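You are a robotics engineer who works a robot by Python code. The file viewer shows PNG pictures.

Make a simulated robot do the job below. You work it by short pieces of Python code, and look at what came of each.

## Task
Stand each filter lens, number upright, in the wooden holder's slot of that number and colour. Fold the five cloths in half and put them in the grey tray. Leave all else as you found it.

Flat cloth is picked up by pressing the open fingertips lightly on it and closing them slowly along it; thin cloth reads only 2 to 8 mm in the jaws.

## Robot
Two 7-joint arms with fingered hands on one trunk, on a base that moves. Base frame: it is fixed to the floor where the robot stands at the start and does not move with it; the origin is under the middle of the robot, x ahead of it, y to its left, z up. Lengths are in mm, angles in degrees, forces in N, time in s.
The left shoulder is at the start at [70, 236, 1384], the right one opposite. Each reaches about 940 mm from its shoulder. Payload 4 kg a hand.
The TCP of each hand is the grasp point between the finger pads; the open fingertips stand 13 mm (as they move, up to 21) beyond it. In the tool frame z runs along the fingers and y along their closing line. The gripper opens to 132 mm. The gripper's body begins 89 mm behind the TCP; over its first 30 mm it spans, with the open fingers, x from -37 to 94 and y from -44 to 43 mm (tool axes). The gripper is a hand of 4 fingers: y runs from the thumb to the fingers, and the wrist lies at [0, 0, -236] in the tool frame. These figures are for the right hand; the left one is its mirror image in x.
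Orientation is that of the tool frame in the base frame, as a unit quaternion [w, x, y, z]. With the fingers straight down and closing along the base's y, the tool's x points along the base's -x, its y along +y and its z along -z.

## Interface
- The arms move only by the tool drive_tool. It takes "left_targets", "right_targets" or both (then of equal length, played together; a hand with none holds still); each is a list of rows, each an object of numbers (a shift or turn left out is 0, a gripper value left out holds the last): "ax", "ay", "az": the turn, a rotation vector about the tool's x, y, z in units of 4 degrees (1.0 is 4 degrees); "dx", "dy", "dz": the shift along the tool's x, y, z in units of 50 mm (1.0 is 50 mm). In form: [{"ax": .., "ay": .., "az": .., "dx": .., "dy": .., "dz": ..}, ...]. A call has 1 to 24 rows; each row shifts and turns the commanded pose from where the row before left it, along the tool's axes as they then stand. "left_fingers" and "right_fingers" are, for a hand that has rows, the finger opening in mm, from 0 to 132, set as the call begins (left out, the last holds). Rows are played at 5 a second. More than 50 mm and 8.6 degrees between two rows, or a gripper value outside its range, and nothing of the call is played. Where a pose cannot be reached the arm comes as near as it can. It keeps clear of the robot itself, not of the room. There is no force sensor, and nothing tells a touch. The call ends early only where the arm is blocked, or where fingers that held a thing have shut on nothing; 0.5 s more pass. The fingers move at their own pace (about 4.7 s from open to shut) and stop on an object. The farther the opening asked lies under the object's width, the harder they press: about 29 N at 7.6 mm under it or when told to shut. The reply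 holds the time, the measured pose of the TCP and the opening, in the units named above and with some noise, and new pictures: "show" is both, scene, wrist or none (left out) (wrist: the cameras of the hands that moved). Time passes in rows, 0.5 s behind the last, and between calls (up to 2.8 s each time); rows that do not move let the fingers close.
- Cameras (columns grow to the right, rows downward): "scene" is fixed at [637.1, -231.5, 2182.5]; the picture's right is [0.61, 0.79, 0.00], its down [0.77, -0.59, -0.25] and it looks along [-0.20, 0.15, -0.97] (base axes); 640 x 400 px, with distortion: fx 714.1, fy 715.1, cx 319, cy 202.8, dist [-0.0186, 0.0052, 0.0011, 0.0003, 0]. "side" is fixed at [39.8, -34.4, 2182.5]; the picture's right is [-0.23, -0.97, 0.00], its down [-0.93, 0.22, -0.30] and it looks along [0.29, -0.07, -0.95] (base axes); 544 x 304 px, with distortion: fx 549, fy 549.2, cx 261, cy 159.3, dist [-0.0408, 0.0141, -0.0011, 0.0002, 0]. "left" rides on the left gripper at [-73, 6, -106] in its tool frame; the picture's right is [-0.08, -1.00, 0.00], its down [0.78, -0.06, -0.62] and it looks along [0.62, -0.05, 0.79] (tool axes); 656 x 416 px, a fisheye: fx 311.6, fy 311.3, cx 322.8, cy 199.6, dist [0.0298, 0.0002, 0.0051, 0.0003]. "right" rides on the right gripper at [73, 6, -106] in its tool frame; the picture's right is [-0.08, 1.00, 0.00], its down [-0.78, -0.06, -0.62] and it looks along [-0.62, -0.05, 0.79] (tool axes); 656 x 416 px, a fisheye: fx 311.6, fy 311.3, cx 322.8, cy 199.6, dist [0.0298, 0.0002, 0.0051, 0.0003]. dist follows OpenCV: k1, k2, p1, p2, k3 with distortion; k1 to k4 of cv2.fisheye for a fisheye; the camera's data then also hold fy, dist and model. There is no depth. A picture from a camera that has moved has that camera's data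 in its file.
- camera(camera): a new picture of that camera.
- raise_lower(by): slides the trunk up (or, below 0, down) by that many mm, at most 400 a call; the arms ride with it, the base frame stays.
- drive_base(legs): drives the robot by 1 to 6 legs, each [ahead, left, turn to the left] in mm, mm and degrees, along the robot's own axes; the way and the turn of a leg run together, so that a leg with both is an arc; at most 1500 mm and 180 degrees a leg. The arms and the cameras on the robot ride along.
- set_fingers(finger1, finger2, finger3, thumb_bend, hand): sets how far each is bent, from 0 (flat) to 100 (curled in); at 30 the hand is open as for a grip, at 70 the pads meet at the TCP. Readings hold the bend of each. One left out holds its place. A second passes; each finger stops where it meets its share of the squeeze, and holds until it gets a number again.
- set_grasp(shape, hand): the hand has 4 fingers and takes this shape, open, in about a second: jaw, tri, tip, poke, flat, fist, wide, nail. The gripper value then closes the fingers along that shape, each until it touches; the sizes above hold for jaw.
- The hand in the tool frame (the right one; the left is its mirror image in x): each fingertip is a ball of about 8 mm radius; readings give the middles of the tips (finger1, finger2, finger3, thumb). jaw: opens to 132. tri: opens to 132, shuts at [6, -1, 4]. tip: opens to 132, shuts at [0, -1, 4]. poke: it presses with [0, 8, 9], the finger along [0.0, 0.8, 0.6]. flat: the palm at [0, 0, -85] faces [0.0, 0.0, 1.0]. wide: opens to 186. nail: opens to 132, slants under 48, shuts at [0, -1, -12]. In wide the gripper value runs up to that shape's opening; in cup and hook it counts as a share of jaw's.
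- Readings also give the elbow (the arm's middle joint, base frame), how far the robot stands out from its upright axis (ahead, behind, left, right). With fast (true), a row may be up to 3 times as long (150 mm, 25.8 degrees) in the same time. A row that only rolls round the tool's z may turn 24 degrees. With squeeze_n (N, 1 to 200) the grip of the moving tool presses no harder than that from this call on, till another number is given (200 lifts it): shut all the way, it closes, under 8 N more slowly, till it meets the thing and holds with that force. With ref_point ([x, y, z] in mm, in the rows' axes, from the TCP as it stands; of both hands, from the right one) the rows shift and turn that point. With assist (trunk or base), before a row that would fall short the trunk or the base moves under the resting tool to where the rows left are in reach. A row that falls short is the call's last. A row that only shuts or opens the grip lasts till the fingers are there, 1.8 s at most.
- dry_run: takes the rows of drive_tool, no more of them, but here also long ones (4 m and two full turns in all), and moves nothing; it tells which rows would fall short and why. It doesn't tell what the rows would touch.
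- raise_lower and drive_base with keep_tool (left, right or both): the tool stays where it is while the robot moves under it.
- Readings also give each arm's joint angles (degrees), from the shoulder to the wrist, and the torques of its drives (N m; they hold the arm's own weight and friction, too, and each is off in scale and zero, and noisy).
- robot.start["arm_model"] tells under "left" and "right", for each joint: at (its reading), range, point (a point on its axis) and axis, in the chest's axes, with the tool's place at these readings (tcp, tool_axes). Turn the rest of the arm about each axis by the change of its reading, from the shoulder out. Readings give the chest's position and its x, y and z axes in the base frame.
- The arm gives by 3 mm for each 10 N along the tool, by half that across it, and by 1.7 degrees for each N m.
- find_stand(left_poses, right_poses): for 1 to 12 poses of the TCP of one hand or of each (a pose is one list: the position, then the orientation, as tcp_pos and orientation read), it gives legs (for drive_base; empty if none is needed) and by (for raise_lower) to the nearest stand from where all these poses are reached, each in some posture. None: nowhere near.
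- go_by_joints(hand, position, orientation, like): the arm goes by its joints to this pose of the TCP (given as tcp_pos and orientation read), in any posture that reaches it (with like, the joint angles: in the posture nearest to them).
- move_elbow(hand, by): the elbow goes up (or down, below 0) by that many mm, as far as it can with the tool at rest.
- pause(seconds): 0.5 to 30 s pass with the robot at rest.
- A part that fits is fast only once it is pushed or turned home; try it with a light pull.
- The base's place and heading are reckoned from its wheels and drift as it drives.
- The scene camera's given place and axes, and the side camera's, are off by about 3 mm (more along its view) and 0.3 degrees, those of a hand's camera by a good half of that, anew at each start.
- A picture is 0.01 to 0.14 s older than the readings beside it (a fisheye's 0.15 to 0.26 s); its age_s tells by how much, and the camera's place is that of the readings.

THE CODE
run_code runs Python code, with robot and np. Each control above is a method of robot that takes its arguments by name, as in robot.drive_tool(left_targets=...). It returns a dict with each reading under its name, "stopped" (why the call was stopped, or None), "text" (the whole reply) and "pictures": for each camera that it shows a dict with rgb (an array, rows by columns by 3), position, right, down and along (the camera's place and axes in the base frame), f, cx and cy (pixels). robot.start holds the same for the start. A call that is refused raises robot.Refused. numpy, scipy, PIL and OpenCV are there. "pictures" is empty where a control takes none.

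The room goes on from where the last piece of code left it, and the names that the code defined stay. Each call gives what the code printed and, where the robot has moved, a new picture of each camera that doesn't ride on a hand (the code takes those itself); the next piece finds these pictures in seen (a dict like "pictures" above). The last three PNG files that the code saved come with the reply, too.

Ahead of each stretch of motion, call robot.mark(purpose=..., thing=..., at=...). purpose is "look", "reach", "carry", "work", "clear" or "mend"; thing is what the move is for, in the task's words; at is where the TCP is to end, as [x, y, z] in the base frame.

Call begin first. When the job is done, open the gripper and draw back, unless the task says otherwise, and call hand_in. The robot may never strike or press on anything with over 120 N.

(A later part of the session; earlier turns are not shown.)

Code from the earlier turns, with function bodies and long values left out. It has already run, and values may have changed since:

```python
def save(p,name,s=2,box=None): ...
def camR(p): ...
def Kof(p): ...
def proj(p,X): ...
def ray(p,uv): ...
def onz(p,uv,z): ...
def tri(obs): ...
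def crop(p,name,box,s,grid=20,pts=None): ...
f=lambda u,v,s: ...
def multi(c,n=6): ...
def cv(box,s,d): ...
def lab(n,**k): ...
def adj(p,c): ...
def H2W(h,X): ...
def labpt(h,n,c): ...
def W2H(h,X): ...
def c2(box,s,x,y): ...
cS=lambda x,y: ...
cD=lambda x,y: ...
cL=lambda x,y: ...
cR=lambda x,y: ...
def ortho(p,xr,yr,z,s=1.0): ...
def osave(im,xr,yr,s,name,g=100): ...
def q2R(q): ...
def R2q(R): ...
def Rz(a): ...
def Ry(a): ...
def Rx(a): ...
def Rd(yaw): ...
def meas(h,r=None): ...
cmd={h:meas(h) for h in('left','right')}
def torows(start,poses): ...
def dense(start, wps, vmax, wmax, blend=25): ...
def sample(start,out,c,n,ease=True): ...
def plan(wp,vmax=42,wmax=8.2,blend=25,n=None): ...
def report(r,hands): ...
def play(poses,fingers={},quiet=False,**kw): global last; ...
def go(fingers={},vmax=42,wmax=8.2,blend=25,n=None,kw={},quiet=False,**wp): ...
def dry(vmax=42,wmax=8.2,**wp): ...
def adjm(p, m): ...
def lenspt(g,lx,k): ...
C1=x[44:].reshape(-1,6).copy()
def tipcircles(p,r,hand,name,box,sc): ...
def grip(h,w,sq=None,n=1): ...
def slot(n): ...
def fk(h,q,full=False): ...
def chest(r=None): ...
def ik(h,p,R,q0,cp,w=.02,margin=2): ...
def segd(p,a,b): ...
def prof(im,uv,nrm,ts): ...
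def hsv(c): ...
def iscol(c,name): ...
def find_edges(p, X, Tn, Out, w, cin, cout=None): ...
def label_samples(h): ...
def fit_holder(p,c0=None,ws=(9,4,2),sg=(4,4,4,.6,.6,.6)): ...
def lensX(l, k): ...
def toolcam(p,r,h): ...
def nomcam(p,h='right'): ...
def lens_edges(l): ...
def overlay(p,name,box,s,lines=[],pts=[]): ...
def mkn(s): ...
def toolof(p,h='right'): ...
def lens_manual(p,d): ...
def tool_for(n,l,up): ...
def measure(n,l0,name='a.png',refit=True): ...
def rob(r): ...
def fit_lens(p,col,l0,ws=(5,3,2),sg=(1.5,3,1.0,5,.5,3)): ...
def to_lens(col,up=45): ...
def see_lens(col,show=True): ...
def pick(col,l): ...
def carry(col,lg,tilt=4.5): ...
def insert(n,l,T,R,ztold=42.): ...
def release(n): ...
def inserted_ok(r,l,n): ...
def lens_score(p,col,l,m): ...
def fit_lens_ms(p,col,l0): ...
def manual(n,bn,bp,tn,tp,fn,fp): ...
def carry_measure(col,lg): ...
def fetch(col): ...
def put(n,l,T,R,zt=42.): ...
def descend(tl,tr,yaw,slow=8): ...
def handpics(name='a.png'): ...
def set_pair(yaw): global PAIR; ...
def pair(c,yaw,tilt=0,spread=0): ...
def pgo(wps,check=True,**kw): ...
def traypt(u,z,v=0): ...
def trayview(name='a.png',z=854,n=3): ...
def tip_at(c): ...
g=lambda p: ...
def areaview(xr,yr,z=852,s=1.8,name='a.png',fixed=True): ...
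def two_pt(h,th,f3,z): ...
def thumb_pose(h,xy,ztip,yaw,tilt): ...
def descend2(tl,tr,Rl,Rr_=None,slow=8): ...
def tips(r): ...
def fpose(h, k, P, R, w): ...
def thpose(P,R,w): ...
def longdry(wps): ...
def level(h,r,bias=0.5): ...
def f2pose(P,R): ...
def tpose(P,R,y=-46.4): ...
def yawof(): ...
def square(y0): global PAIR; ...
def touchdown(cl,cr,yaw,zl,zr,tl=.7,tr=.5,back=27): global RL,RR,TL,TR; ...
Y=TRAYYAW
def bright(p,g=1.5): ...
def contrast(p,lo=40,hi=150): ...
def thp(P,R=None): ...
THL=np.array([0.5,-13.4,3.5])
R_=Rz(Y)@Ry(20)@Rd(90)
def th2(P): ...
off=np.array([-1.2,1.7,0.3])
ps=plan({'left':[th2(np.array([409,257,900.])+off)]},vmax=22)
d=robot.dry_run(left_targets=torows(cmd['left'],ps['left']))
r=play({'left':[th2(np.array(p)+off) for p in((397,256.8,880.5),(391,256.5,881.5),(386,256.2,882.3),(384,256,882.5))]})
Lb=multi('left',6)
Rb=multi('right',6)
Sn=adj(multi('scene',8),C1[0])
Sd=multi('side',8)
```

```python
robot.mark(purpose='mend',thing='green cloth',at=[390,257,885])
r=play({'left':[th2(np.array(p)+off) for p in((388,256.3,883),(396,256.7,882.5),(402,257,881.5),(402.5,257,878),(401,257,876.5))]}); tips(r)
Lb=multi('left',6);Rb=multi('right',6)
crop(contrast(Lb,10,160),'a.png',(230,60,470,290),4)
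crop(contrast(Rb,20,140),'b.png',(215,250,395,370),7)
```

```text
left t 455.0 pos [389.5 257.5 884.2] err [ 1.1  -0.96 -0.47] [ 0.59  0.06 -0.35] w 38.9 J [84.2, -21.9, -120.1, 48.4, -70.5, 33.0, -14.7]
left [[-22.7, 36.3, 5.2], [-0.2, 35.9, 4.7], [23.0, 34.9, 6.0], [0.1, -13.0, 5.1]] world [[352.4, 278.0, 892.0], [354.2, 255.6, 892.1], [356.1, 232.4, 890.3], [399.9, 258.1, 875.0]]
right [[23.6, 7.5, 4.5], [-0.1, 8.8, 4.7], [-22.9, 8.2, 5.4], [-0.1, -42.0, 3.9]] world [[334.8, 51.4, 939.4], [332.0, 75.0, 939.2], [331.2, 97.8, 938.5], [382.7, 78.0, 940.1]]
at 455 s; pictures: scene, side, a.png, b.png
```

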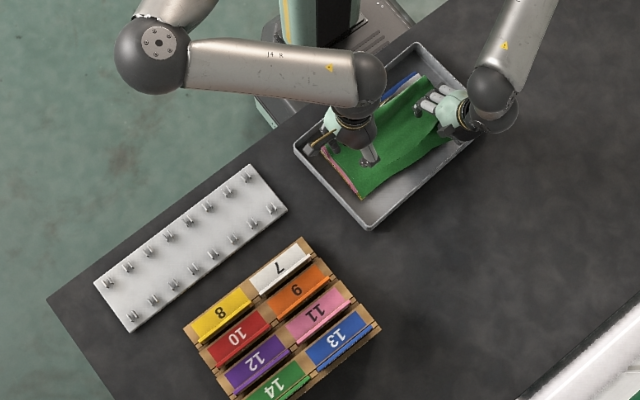

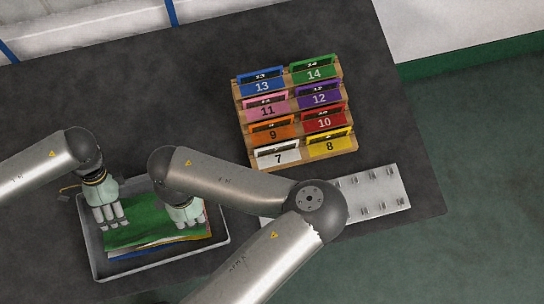

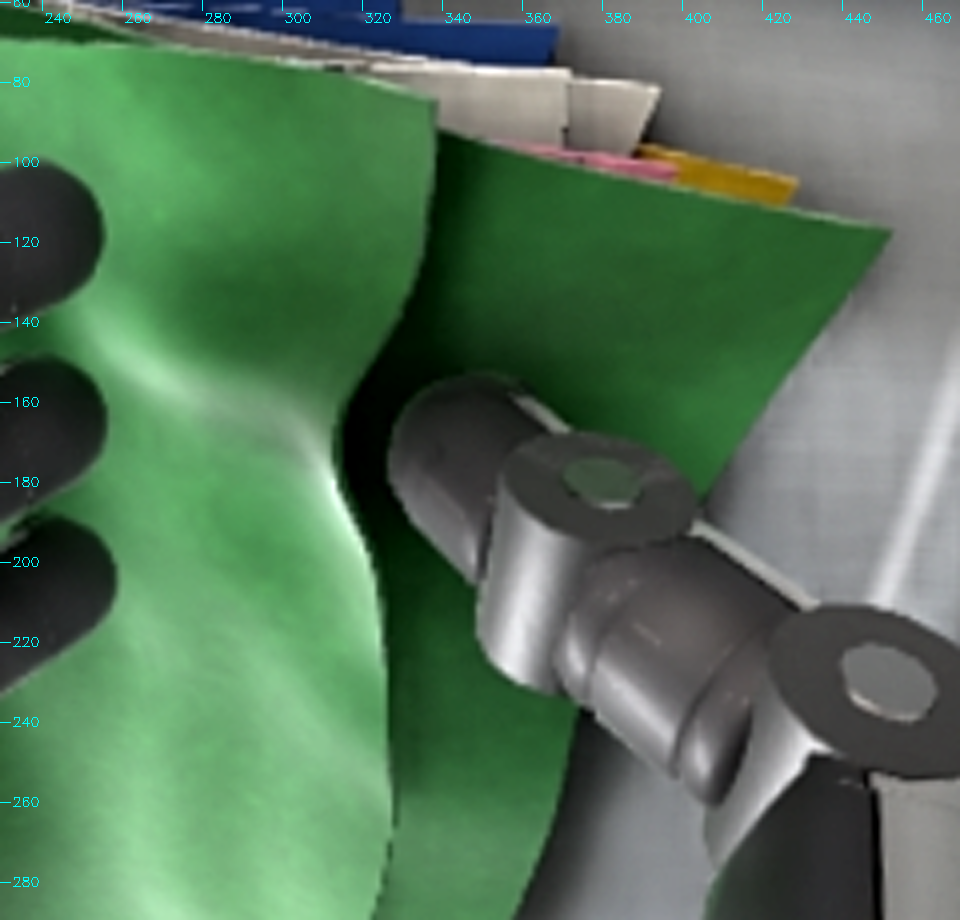

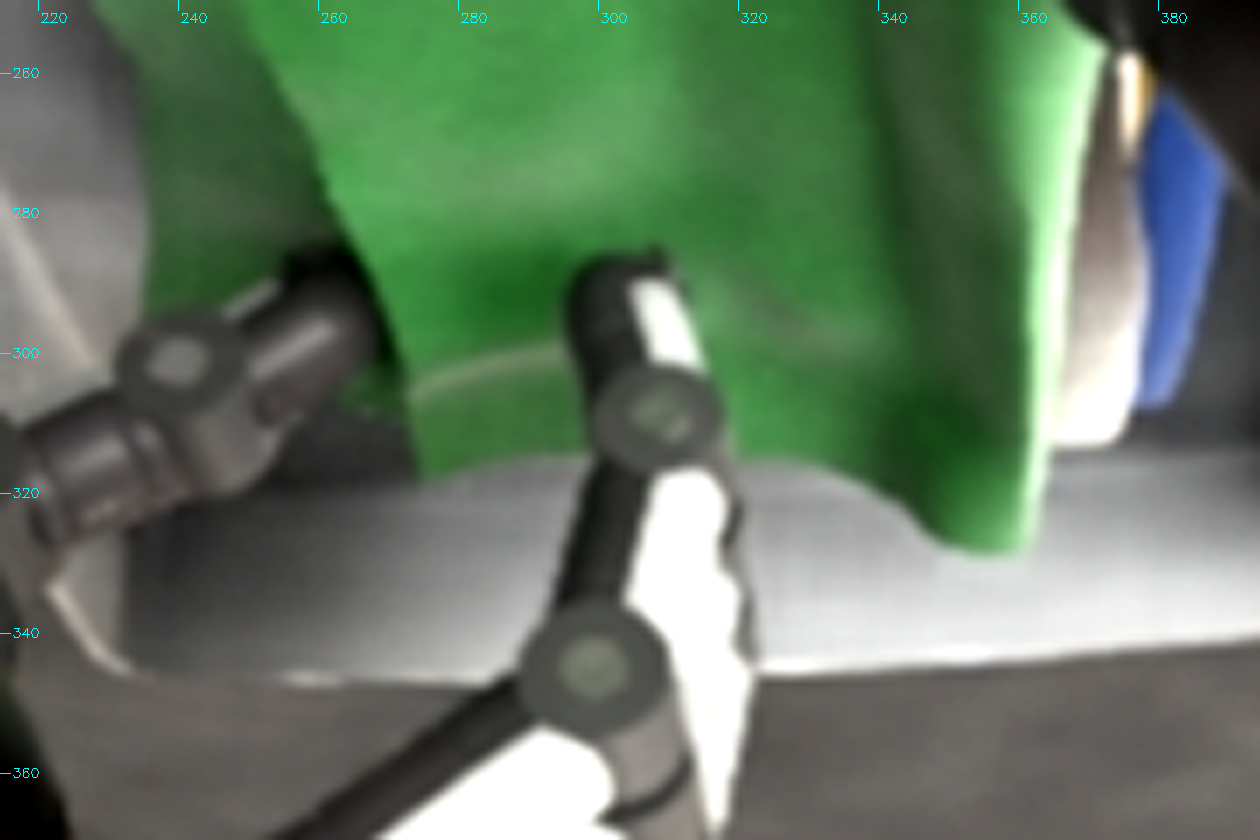

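```python
print('ball',tri([(Lb,(347.5,174)),(Rb,(259,295.5))])[0],'arch',tri([(Lb,(313,174)),(Rb,(273,306.5))])[0])
robot.mark(purpose='work',thing='green cloth',at=[372,256,895])
r=play({'left':[th2(np.array(p)+off) for p in((397,256.5,876.5),(391,256,877),(387,255.6,878),(384.5,255.4,881.5),(382,255.2,886))]}); tips(r)
Lb=multi('left',6);Rb=multi('right',6)
crop(contrast(Lb,10,160),'a.png',(230,60,470,290),4)
crop(contrast(Rb,20,140),'b.png',(215,250,395,370),7)
```

```text
ball [403.01 257.85 876.84] arch [389.81 260.61 887.72]
left t 456.3 pos [370.8 256.1 894.2] err [ 1.4  -0.56  0.03] [ 0.59 -0.1  -0.35] w 38.9 J [85.2, -18.7, -115.7, 56.4, -71.1, 28.4, -10.5]
left [[-22.7, 36.3, 5.2], [-0.2, 35.9, 4.7], [23.0, 34.9, 6.0], [0.1, -13.0, 5.1]] world [[333.6, 276.6, 901.9], [335.5, 254.2, 902.0], [337.3, 231.0, 900.2], [381.3, 256.7, 885.0]]
right [[23.6, 7.5, 4.5], [-0.1, 8.8, 4.7], [-22.9, 8.2, 5.4], [-0.1, -42.0, 3.9]] world [[334.8, 51.4, 939.4], [332.0, 75.0, 939.2], [331.2, 97.8, 938.5], [382.7, 78.0, 940.1]]
at 456 s; pictures: scene, side, a.png, b.png
```

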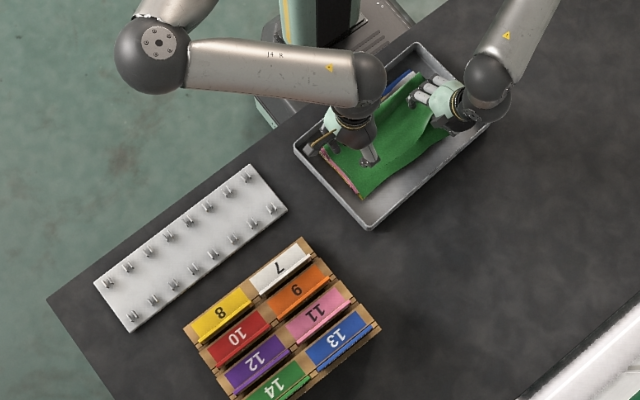

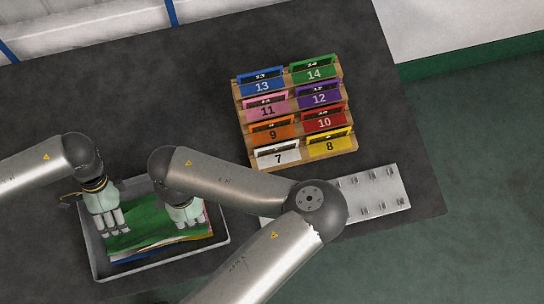

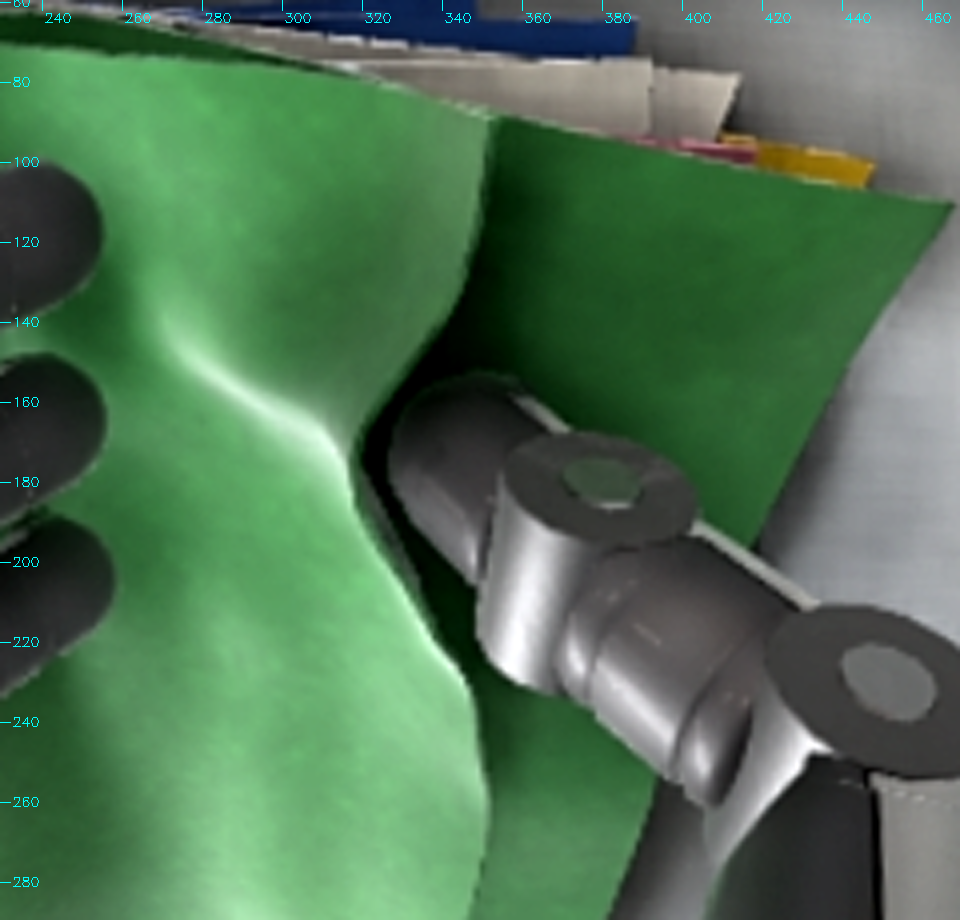

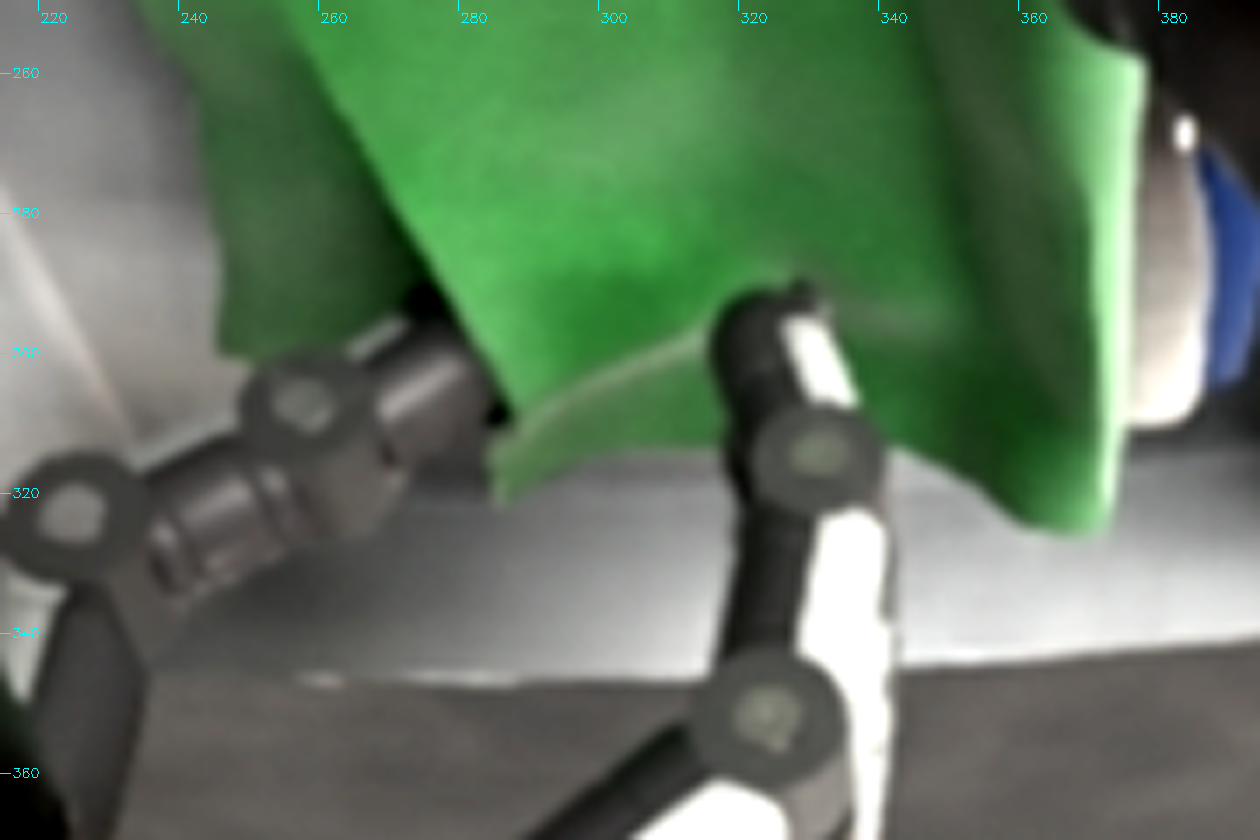

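```python
r=play({'left':[th2(np.array(p)+off) for p in((381,255.2,889),(379,255,892.5))]}); tips(r)
Lb=multi('left',6);Rb=multi('right',6)
crop(contrast(Lb,10,160),'a.png',(230,60,470,290),4)
crop(contrast(Rb,20,140),'b.png',(215,250,395,370),7)
```

```text
left t 457.0 pos [367.3 255.5 900.7] err [ 0.9  -0.96  0.03] [ 0.59 -0.1  -0.35] w 38.9 J [85.8, -18.2, -114.7, 58.0, -71.6, 28.0, -9.7]
left [[-22.7, 36.3, 5.2], [-0.2, 35.9, 4.7], [23.0, 34.9, 6.0], [0.1, -13.0, 5.1]] world [[330.1, 276.0, 908.4], [332.0, 253.6, 908.5], [333.8, 230.4, 906.7], [377.8, 256.1, 891.5]]
right [[23.6, 7.5, 4.5], [-0.1, 8.8, 4.7], [-22.9, 8.2, 5.4], [-0.1, -42.0, 3.9]] world [[334.8, 51.5, 939.4], [332.0, 75.1, 939.2], [331.2, 97.9, 938.5], [382.7, 78.1, 940.1]]
at 457 s; pictures: scene, side, a.png, b.png
```

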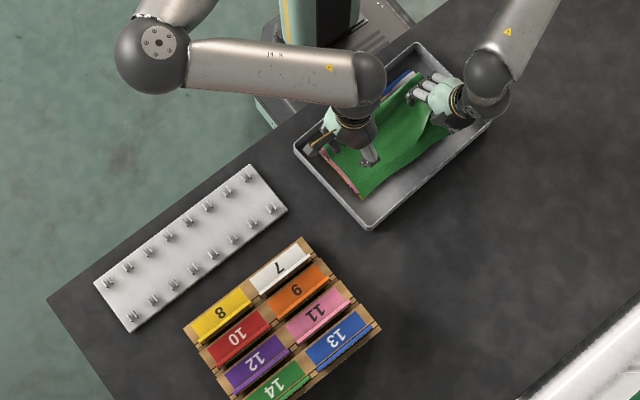

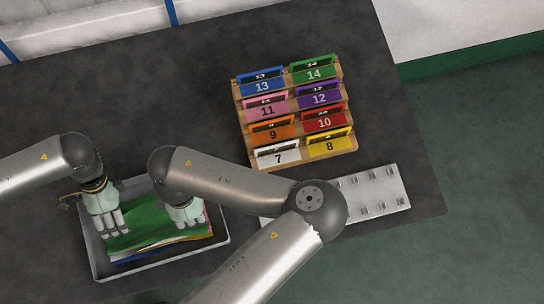

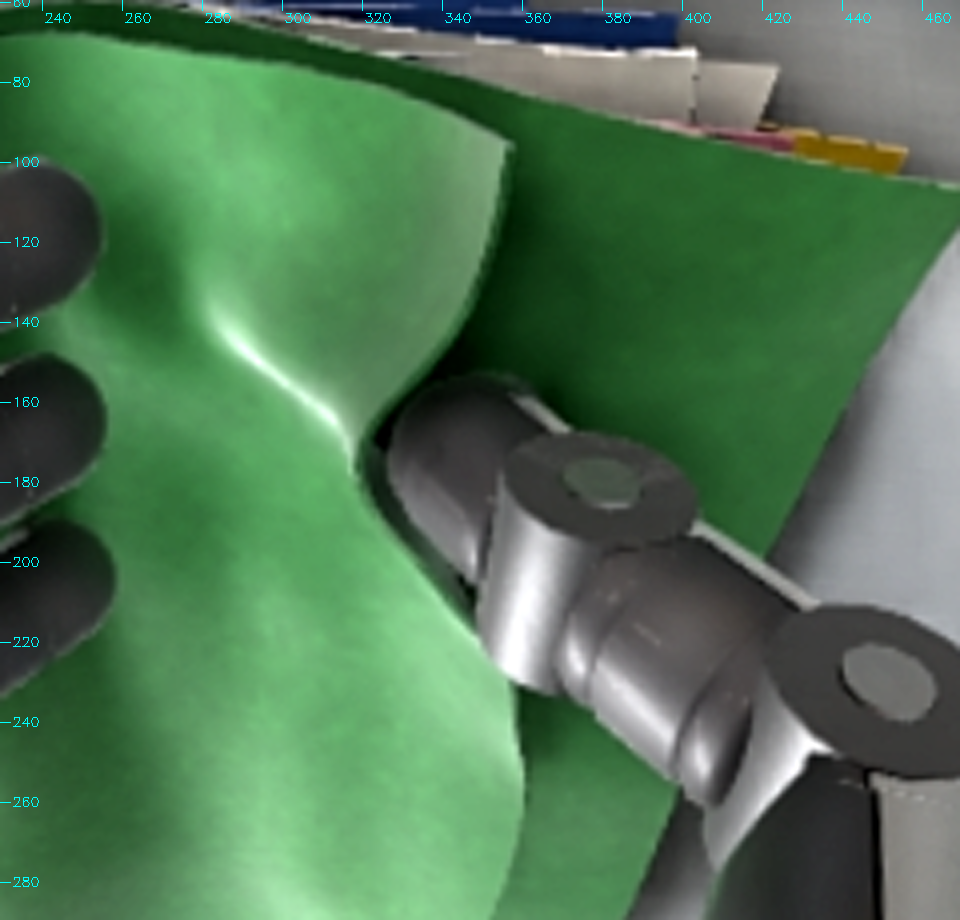

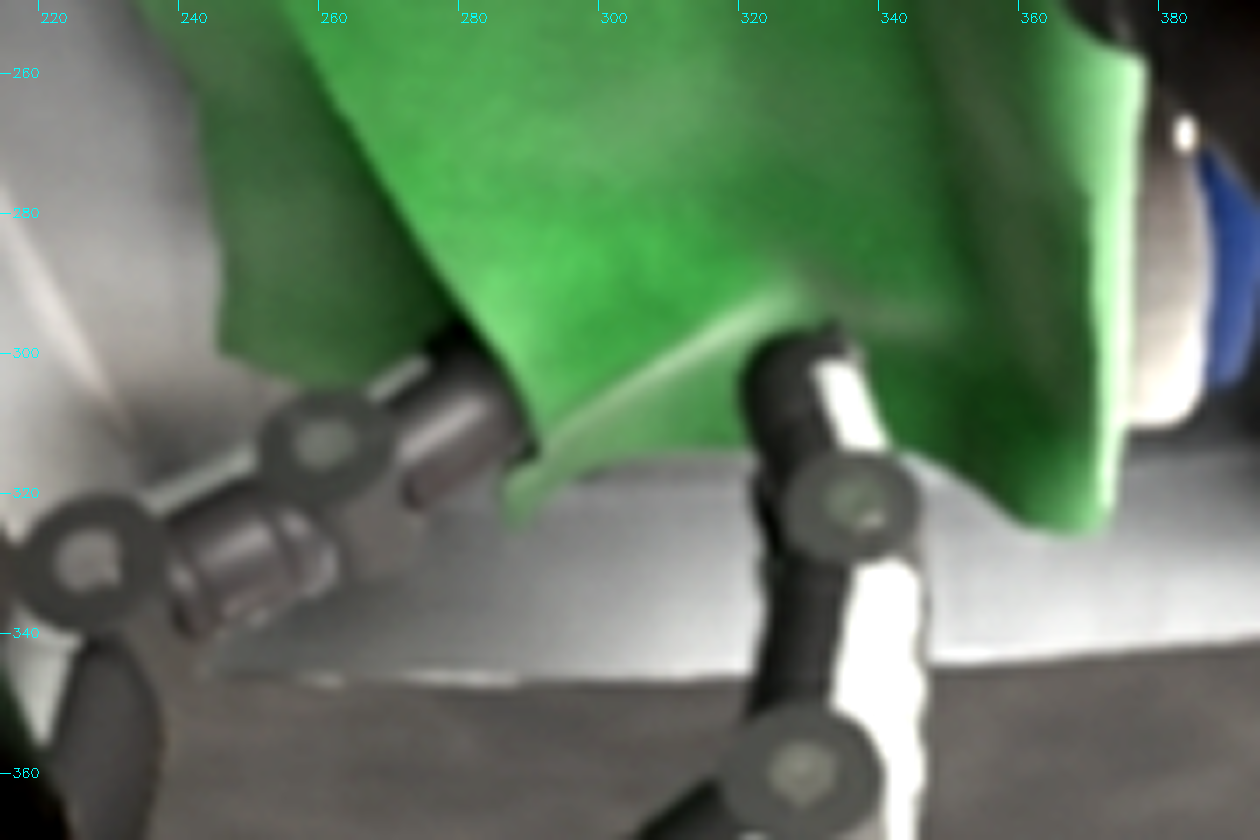

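```python
r=play({'left':[th2(np.array(p)+off) for p in((383,255.3,892),(389,255.6,888),(391,255.8,882))]}); tips(r)
Lb=multi('left',6);Rb=multi('right',6)
crop(contrast(Lb,10,160),'a.png',(230,60,470,290),4)
crop(contrast(Rb,20,140),'b.png',(215,250,395,370),7)
```

```text
left t 458.0 pos [379.4 256.2 889.1] err [ 1.   -1.06 -1.07] [ 0.59  0.06 -0.35] w 38.9 J [84.7, -20.3, -117.6, 52.5, -71.0, 30.5, -12.7]
left [[-22.7, 36.3, 5.2], [-0.2, 35.9, 4.7], [23.0, 34.9, 6.0], [0.1, -13.0, 5.1]] world [[342.3, 276.7, 896.9], [344.1, 254.3, 897.0], [346.0, 231.1, 895.2], [389.8, 256.8, 879.9]]
right [[23.6, 7.5, 4.5], [-0.1, 8.8, 4.7], [-22.9, 8.2, 5.4], [-0.1, -42.0, 3.9]] world [[334.9, 51.4, 939.4], [332.1, 75.0, 939.2], [331.3, 97.8, 938.5], [382.8, 78.0, 940.1]]
at 458 s; pictures: scene, side, a.png, b.png
```

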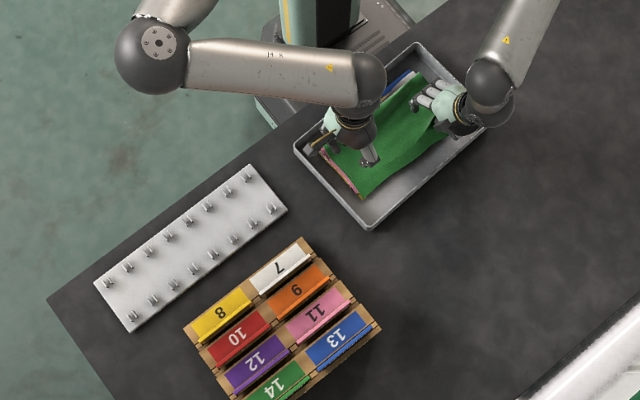

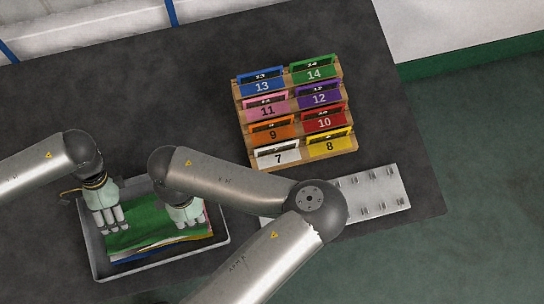

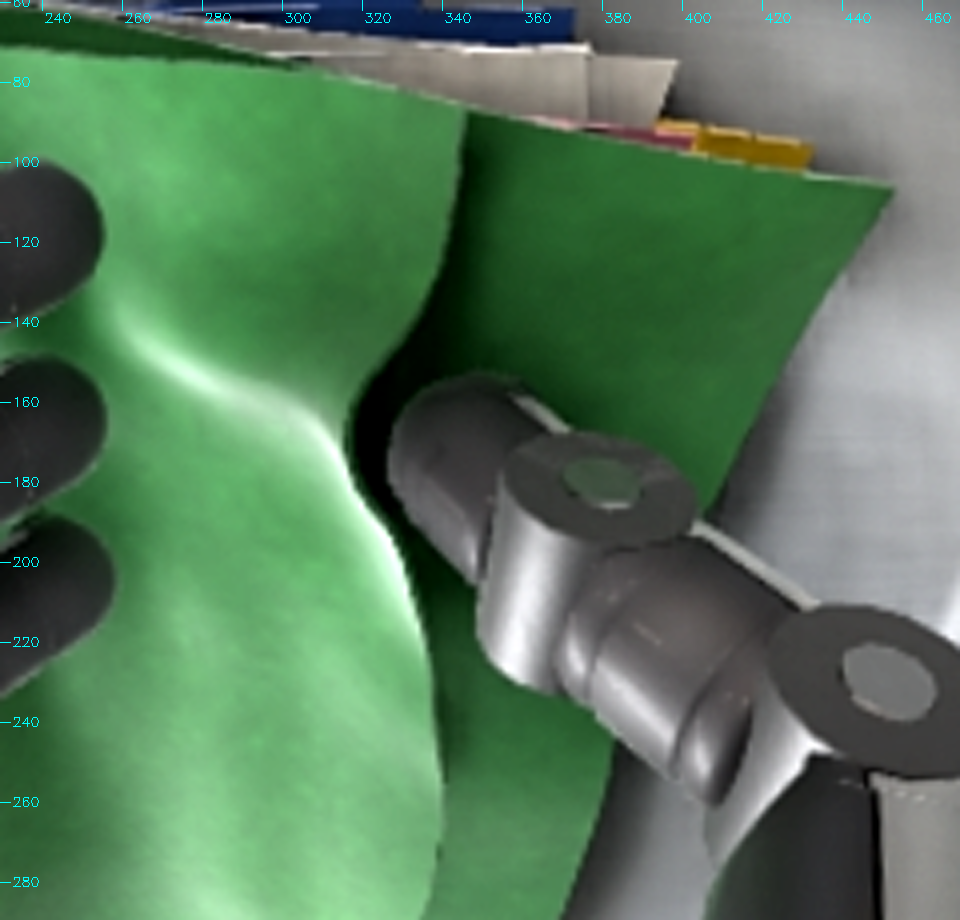

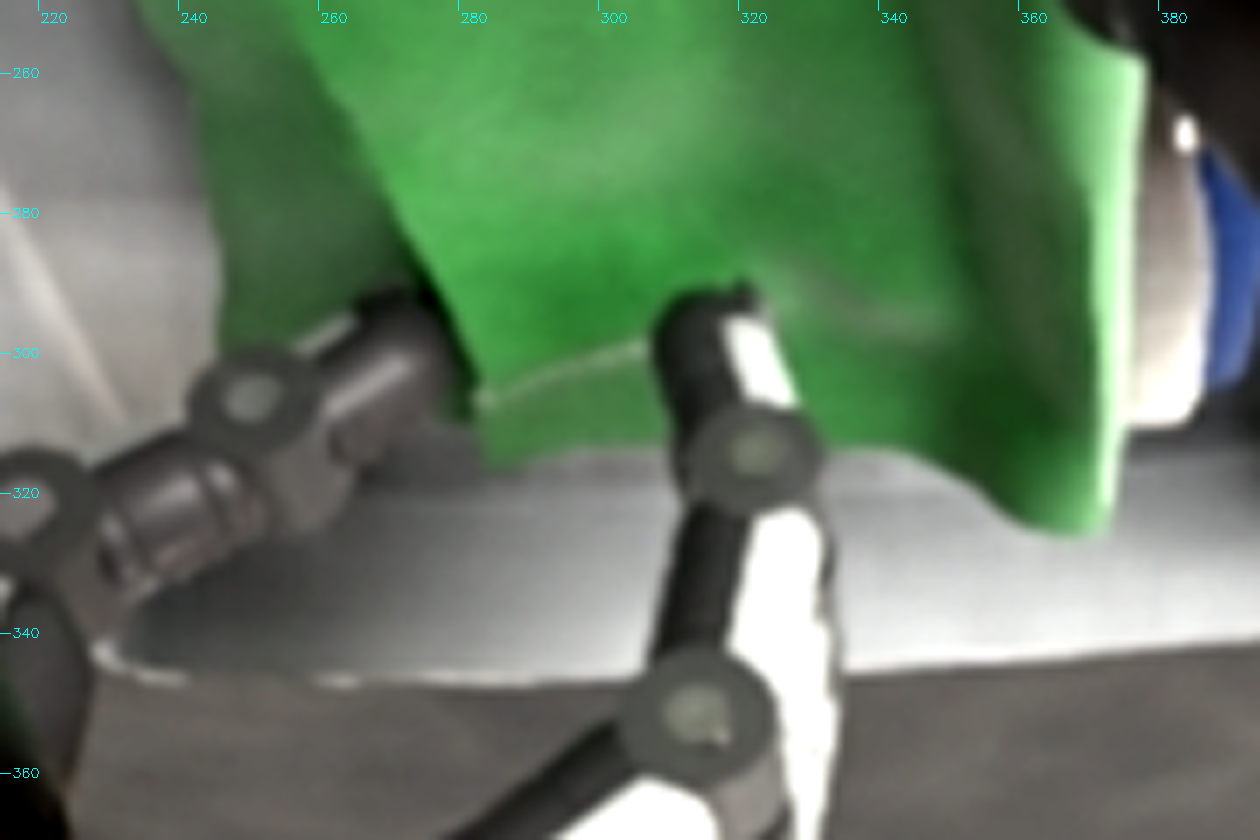

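```python
pts=[(388,256,880.3),(385.5,255.8,880.5),(383.5,255.6,883.5),(381.5,255.4,888),(379,255.2,893),(375.5,255,899),(371,254.7,904.5),(366,254.4,908.5)]
r=play({'left':[th2(np.array(p)+off) for p in pts]}); tips(r)
Lb=multi('left',6);Rb=multi('right',6)
crop(contrast(Lb,10,160),'a.png',(230,60,470,290),4)
crop(contrast(Rb,20,140),'b.png',(235,255,415,375),7)
```

```text
left t 460.0 pos [354.6 254.6 916.9] err [ 1.2  -1.26  0.23] [ 0.52 -0.18 -0.33] w 38.9 J [87.0, -16.1, -111.5, 63.8, -72.7, 25.8, -6.5]
left [[-22.7, 36.3, 5.2], [-0.2, 35.9, 4.7], [23.0, 34.9, 6.0], [0.1, -13.0, 5.1]] world [[317.4, 275.1, 924.5], [319.3, 252.7, 924.6], [321.1, 229.5, 922.9], [365.1, 255.2, 907.7]]
right [[23.6, 7.5, 4.5], [-0.1, 8.8, 4.7], [-22.9, 8.2, 5.4], [-0.1, -42.0, 3.9]] world [[334.8, 51.5, 939.4], [332.0, 75.1, 939.2], [331.2, 97.9, 938.5], [382.7, 78.1, 940.1]]
at 460 s; pictures: scene, side, a.png, b.png
```

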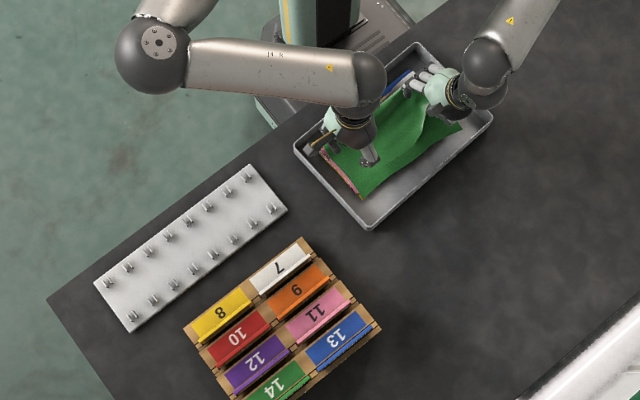

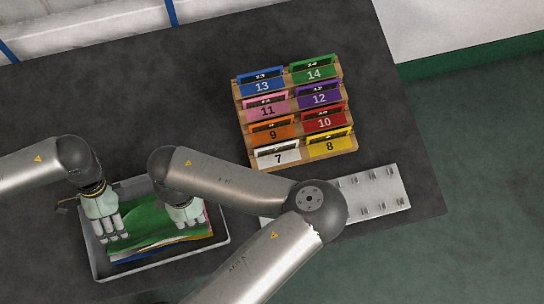

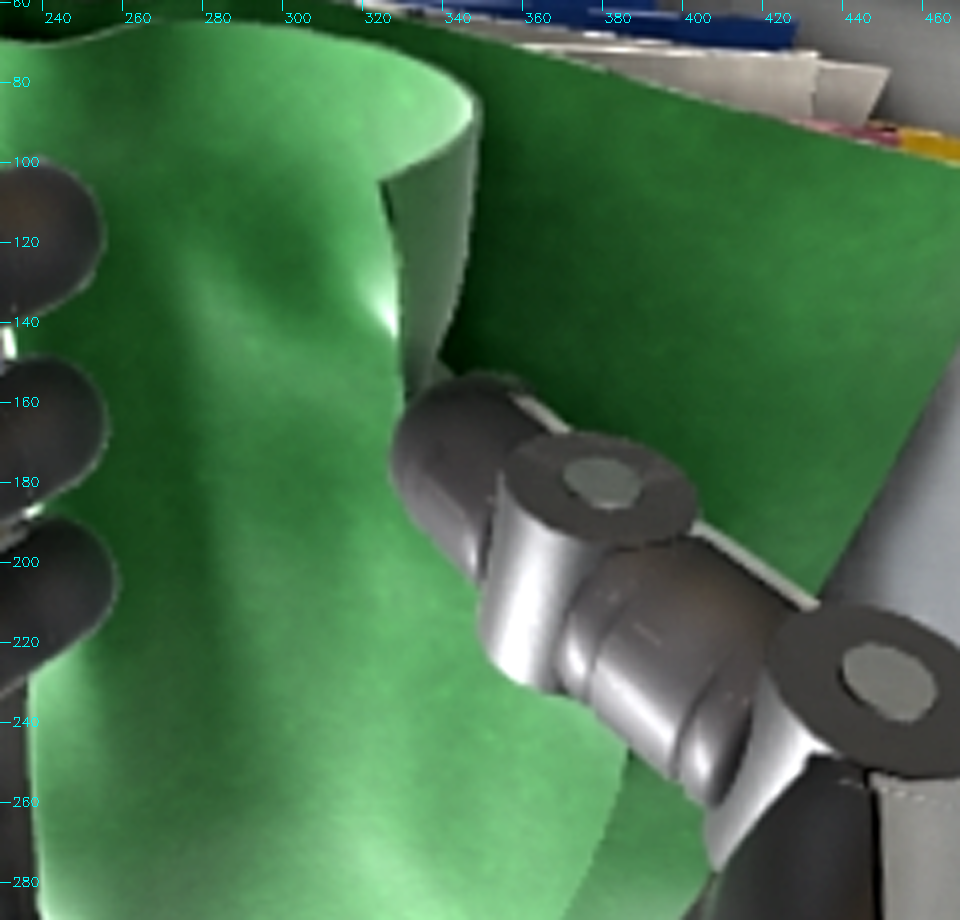

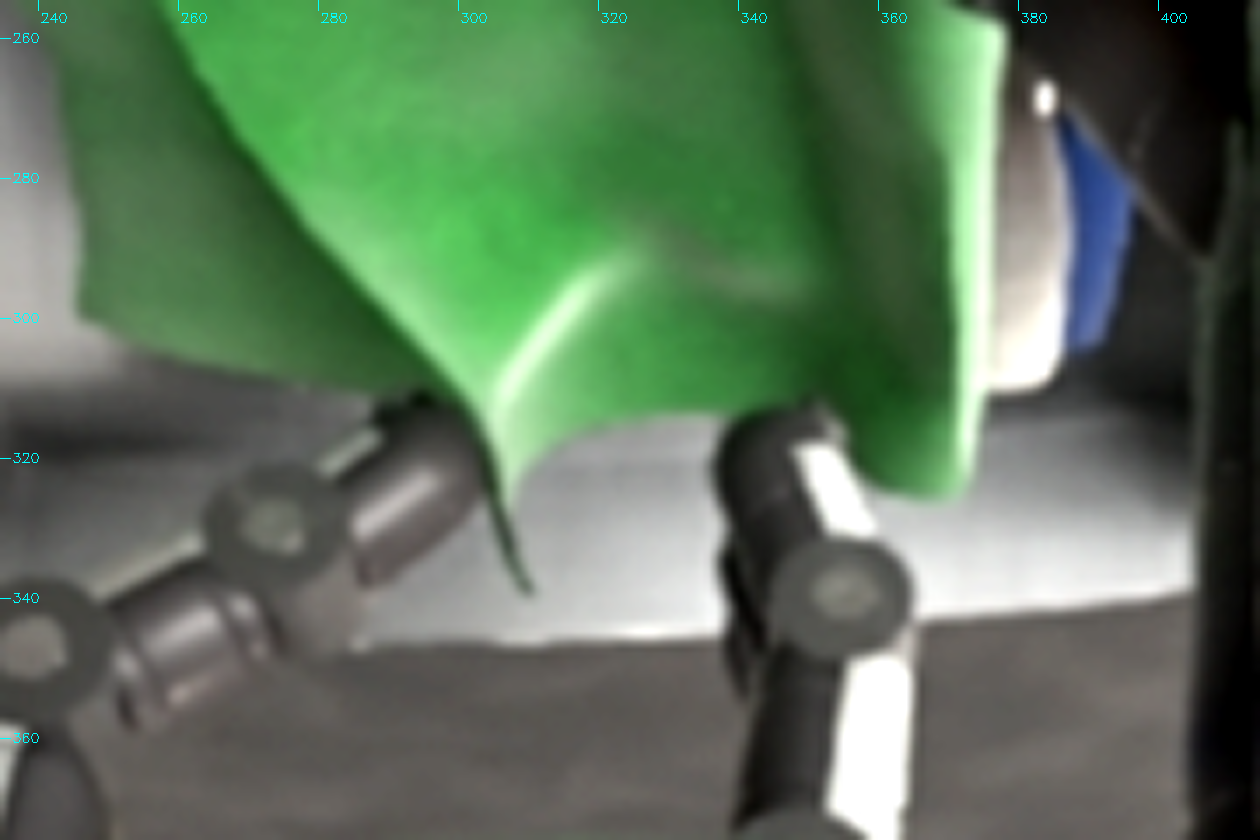

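```python
B=tri([(Lb,(347.5,174)),(Rb,(295,321))])[0]; print('ball',B)
print('corner',tri([(Lb,(324,105)),(Rb,(310.5,339.5))]))
# planes: where the rays of the left camera meet heights
for nm,uv in (('edge@ball',(330,160)),('edge mid',(329,130)),('bend side',(349,90)),('bend low',(345,135)),('bend at ball',(338,150))):
    print(nm,[ (z,np.round(onz(Lb,uv,z)[:2],1).tolist()) for z in (885,895,905,915)])
for nm,uv in (('flap',(308,332)),('flap2',(306,324)),('flap3',(303,315)),('edge',(295,304)),('side bend',(312,319))):
    r_=ray(Rb,uv); print(nm,[(yy,np.round((Rb['position']+r_*(yy-Rb['position'][1])/r_[1])[[0,2]],1).tolist()) for yy in (240,255,270,285,295)])
crop(contrast(Lb,10,200),'a.png',(280,60,400,220),7,grid=10)
crop(contrast(Rb,20,150),'b.png',(275,280,345,355),14,grid=10)
Sn=adj(multi('scene',8),C1[0]); crop(contrast(Sn,10,140),'c.png',(390,70,480,160),10,grid=10)
```

```text
ball [366.52 254.24 906.8 ]
corner (array([353.41, 284.37, 911.44]), [array([11.4,  3.9]), array([4.5, 1.3])])
edge@ball [(885, [348.4, 245.5]), (895, [350.8, 251.6]), (905, [353.3, 257.8]), (915, [355.7, 263.9])]
edge mid [(885, [345.3, 261.9]), (895, [347.9, 266.8]), (905, [350.6, 271.8]), (915, [353.2, 276.7])]
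bend side [(885, [351.4, 284.4]), (895, [353.6, 287.7]), (905, [355.8, 291.0]), (915, [358.0, 294.2])]
bend low [(885, [353.6, 261.7]), (895, [355.6, 266.6]), (905, [357.7, 271.6]), (915, [359.7, 276.5])]
bend at ball [(885, [351.6, 252.5]), (895, [353.8, 258.1]), (905, [355.9, 263.8]), (915, [358.1, 269.4])]
flap [(240, [357.4, 925.0]), (255, [358.5, 917.1]), (270, [359.5, 909.2]), (285, [360.6, 901.3]), (295, [361.3, 896.1])]
flap2 [(240, [359.4, 917.2]), (255, [360.5, 908.8]), (270, [361.7, 900.4]), (285, [362.9, 892.1]), (295, [363.6, 886.5])]
flap3 [(240, [362.3, 908.2]), (255, [363.6, 899.2]), (270, [365.0, 890.3]), (285, [366.3, 881.3]), (295, [367.2, 875.4])]
edge [(240, [369.9, 896.7]), (255, [371.7, 887.1]), (270, [373.6, 877.4]), (285, [375.4, 867.7]), (295, [376.6, 861.3])]
side bend [(240, [354.4, 912.2]), (255, [355.2, 903.5]), (270, [356.1, 894.8]), (285, [356.9, 886.1]), (295, [357.5, 880.3])]
at 460 s; pictures: a.png, b.png, c.png
```

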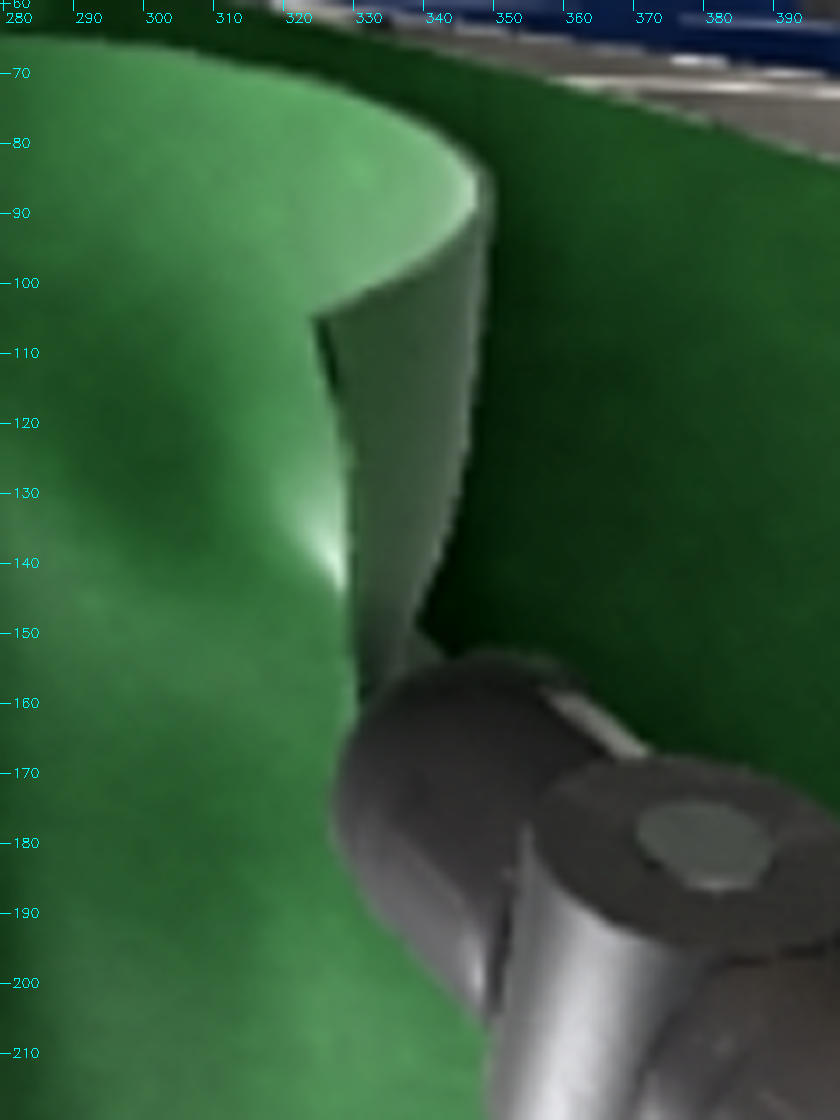

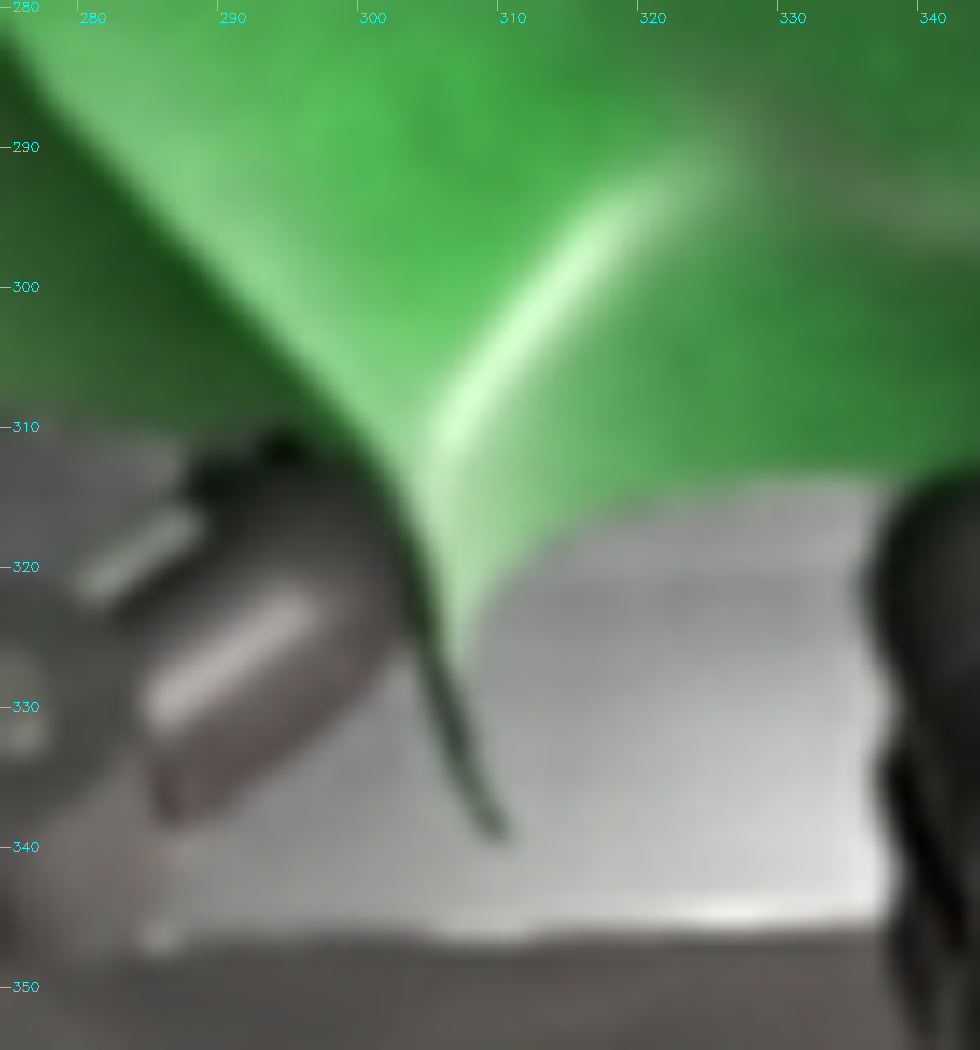

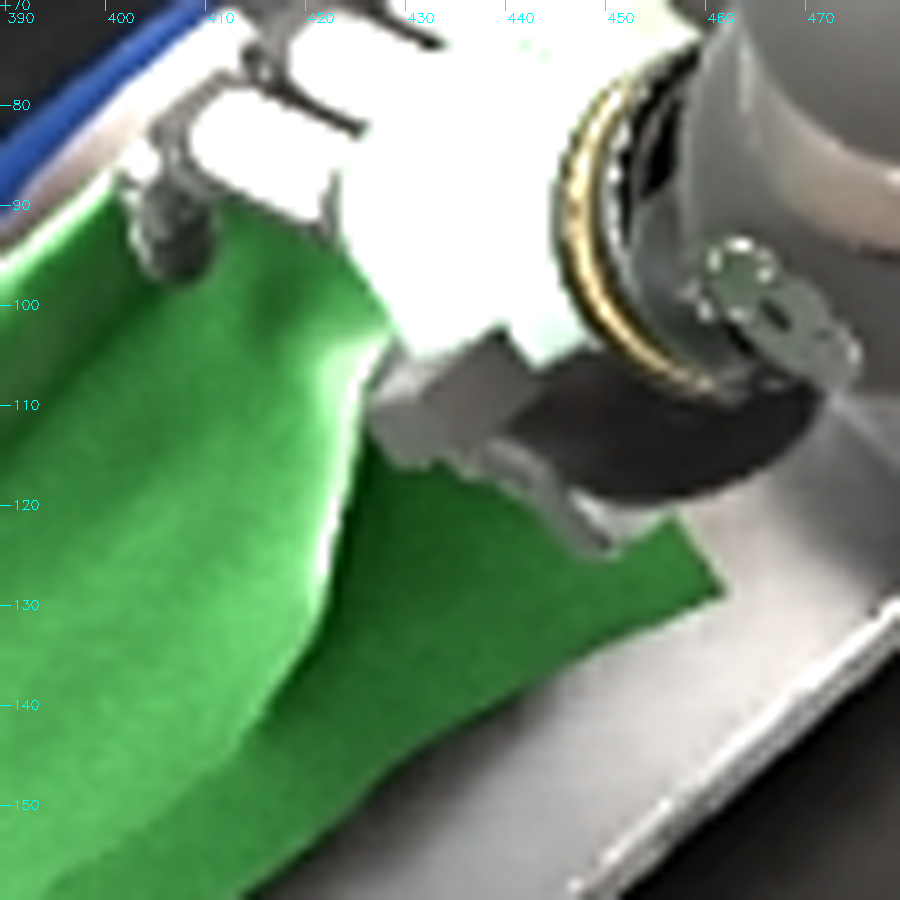

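```python
pts=[(366,259,908),(365.7,265,905.5),(365.3,269.5,900),(364.5,271,894),(363.5,271,891.5)]
r=play({'left':[th2(np.array(p)+off) for p in pts]}); tips(r)
Lb=multi('left',6);Rb=multi('right',6)
crop(contrast(Lb,10,180),'a.png',(230,60,470,290),4)
crop(contrast(Rb,20,140),'b.png',(235,255,415,375),7)
```

```text
left t 461.4 pos [351.8 271.8 898.8] err [ 0.9  -0.66 -0.87] [ 0.61 -0.11 -0.27] w 38.9 J [85.3, -13.4, -112.1, 66.5, -71.4, 23.5, -6.4]
left [[-22.7, 36.3, 5.2], [-0.2, 35.9, 4.7], [23.0, 34.9, 6.0], [0.1, -13.0, 5.1]] world [[314.6, 292.2, 906.5], [316.5, 269.8, 906.6], [318.4, 246.7, 904.8], [362.3, 272.4, 889.6]]
right [[23.6, 7.5, 4.5], [-0.1, 8.8, 4.7], [-22.9, 8.2, 5.4], [-0.1, -42.0, 3.9]] world [[334.8, 51.4, 939.4], [332.0, 75.0, 939.2], [331.2, 97.8, 938.5], [382.7, 78.0, 940.1]]
at 461 s; pictures: scene, side, a.png, b.png
```

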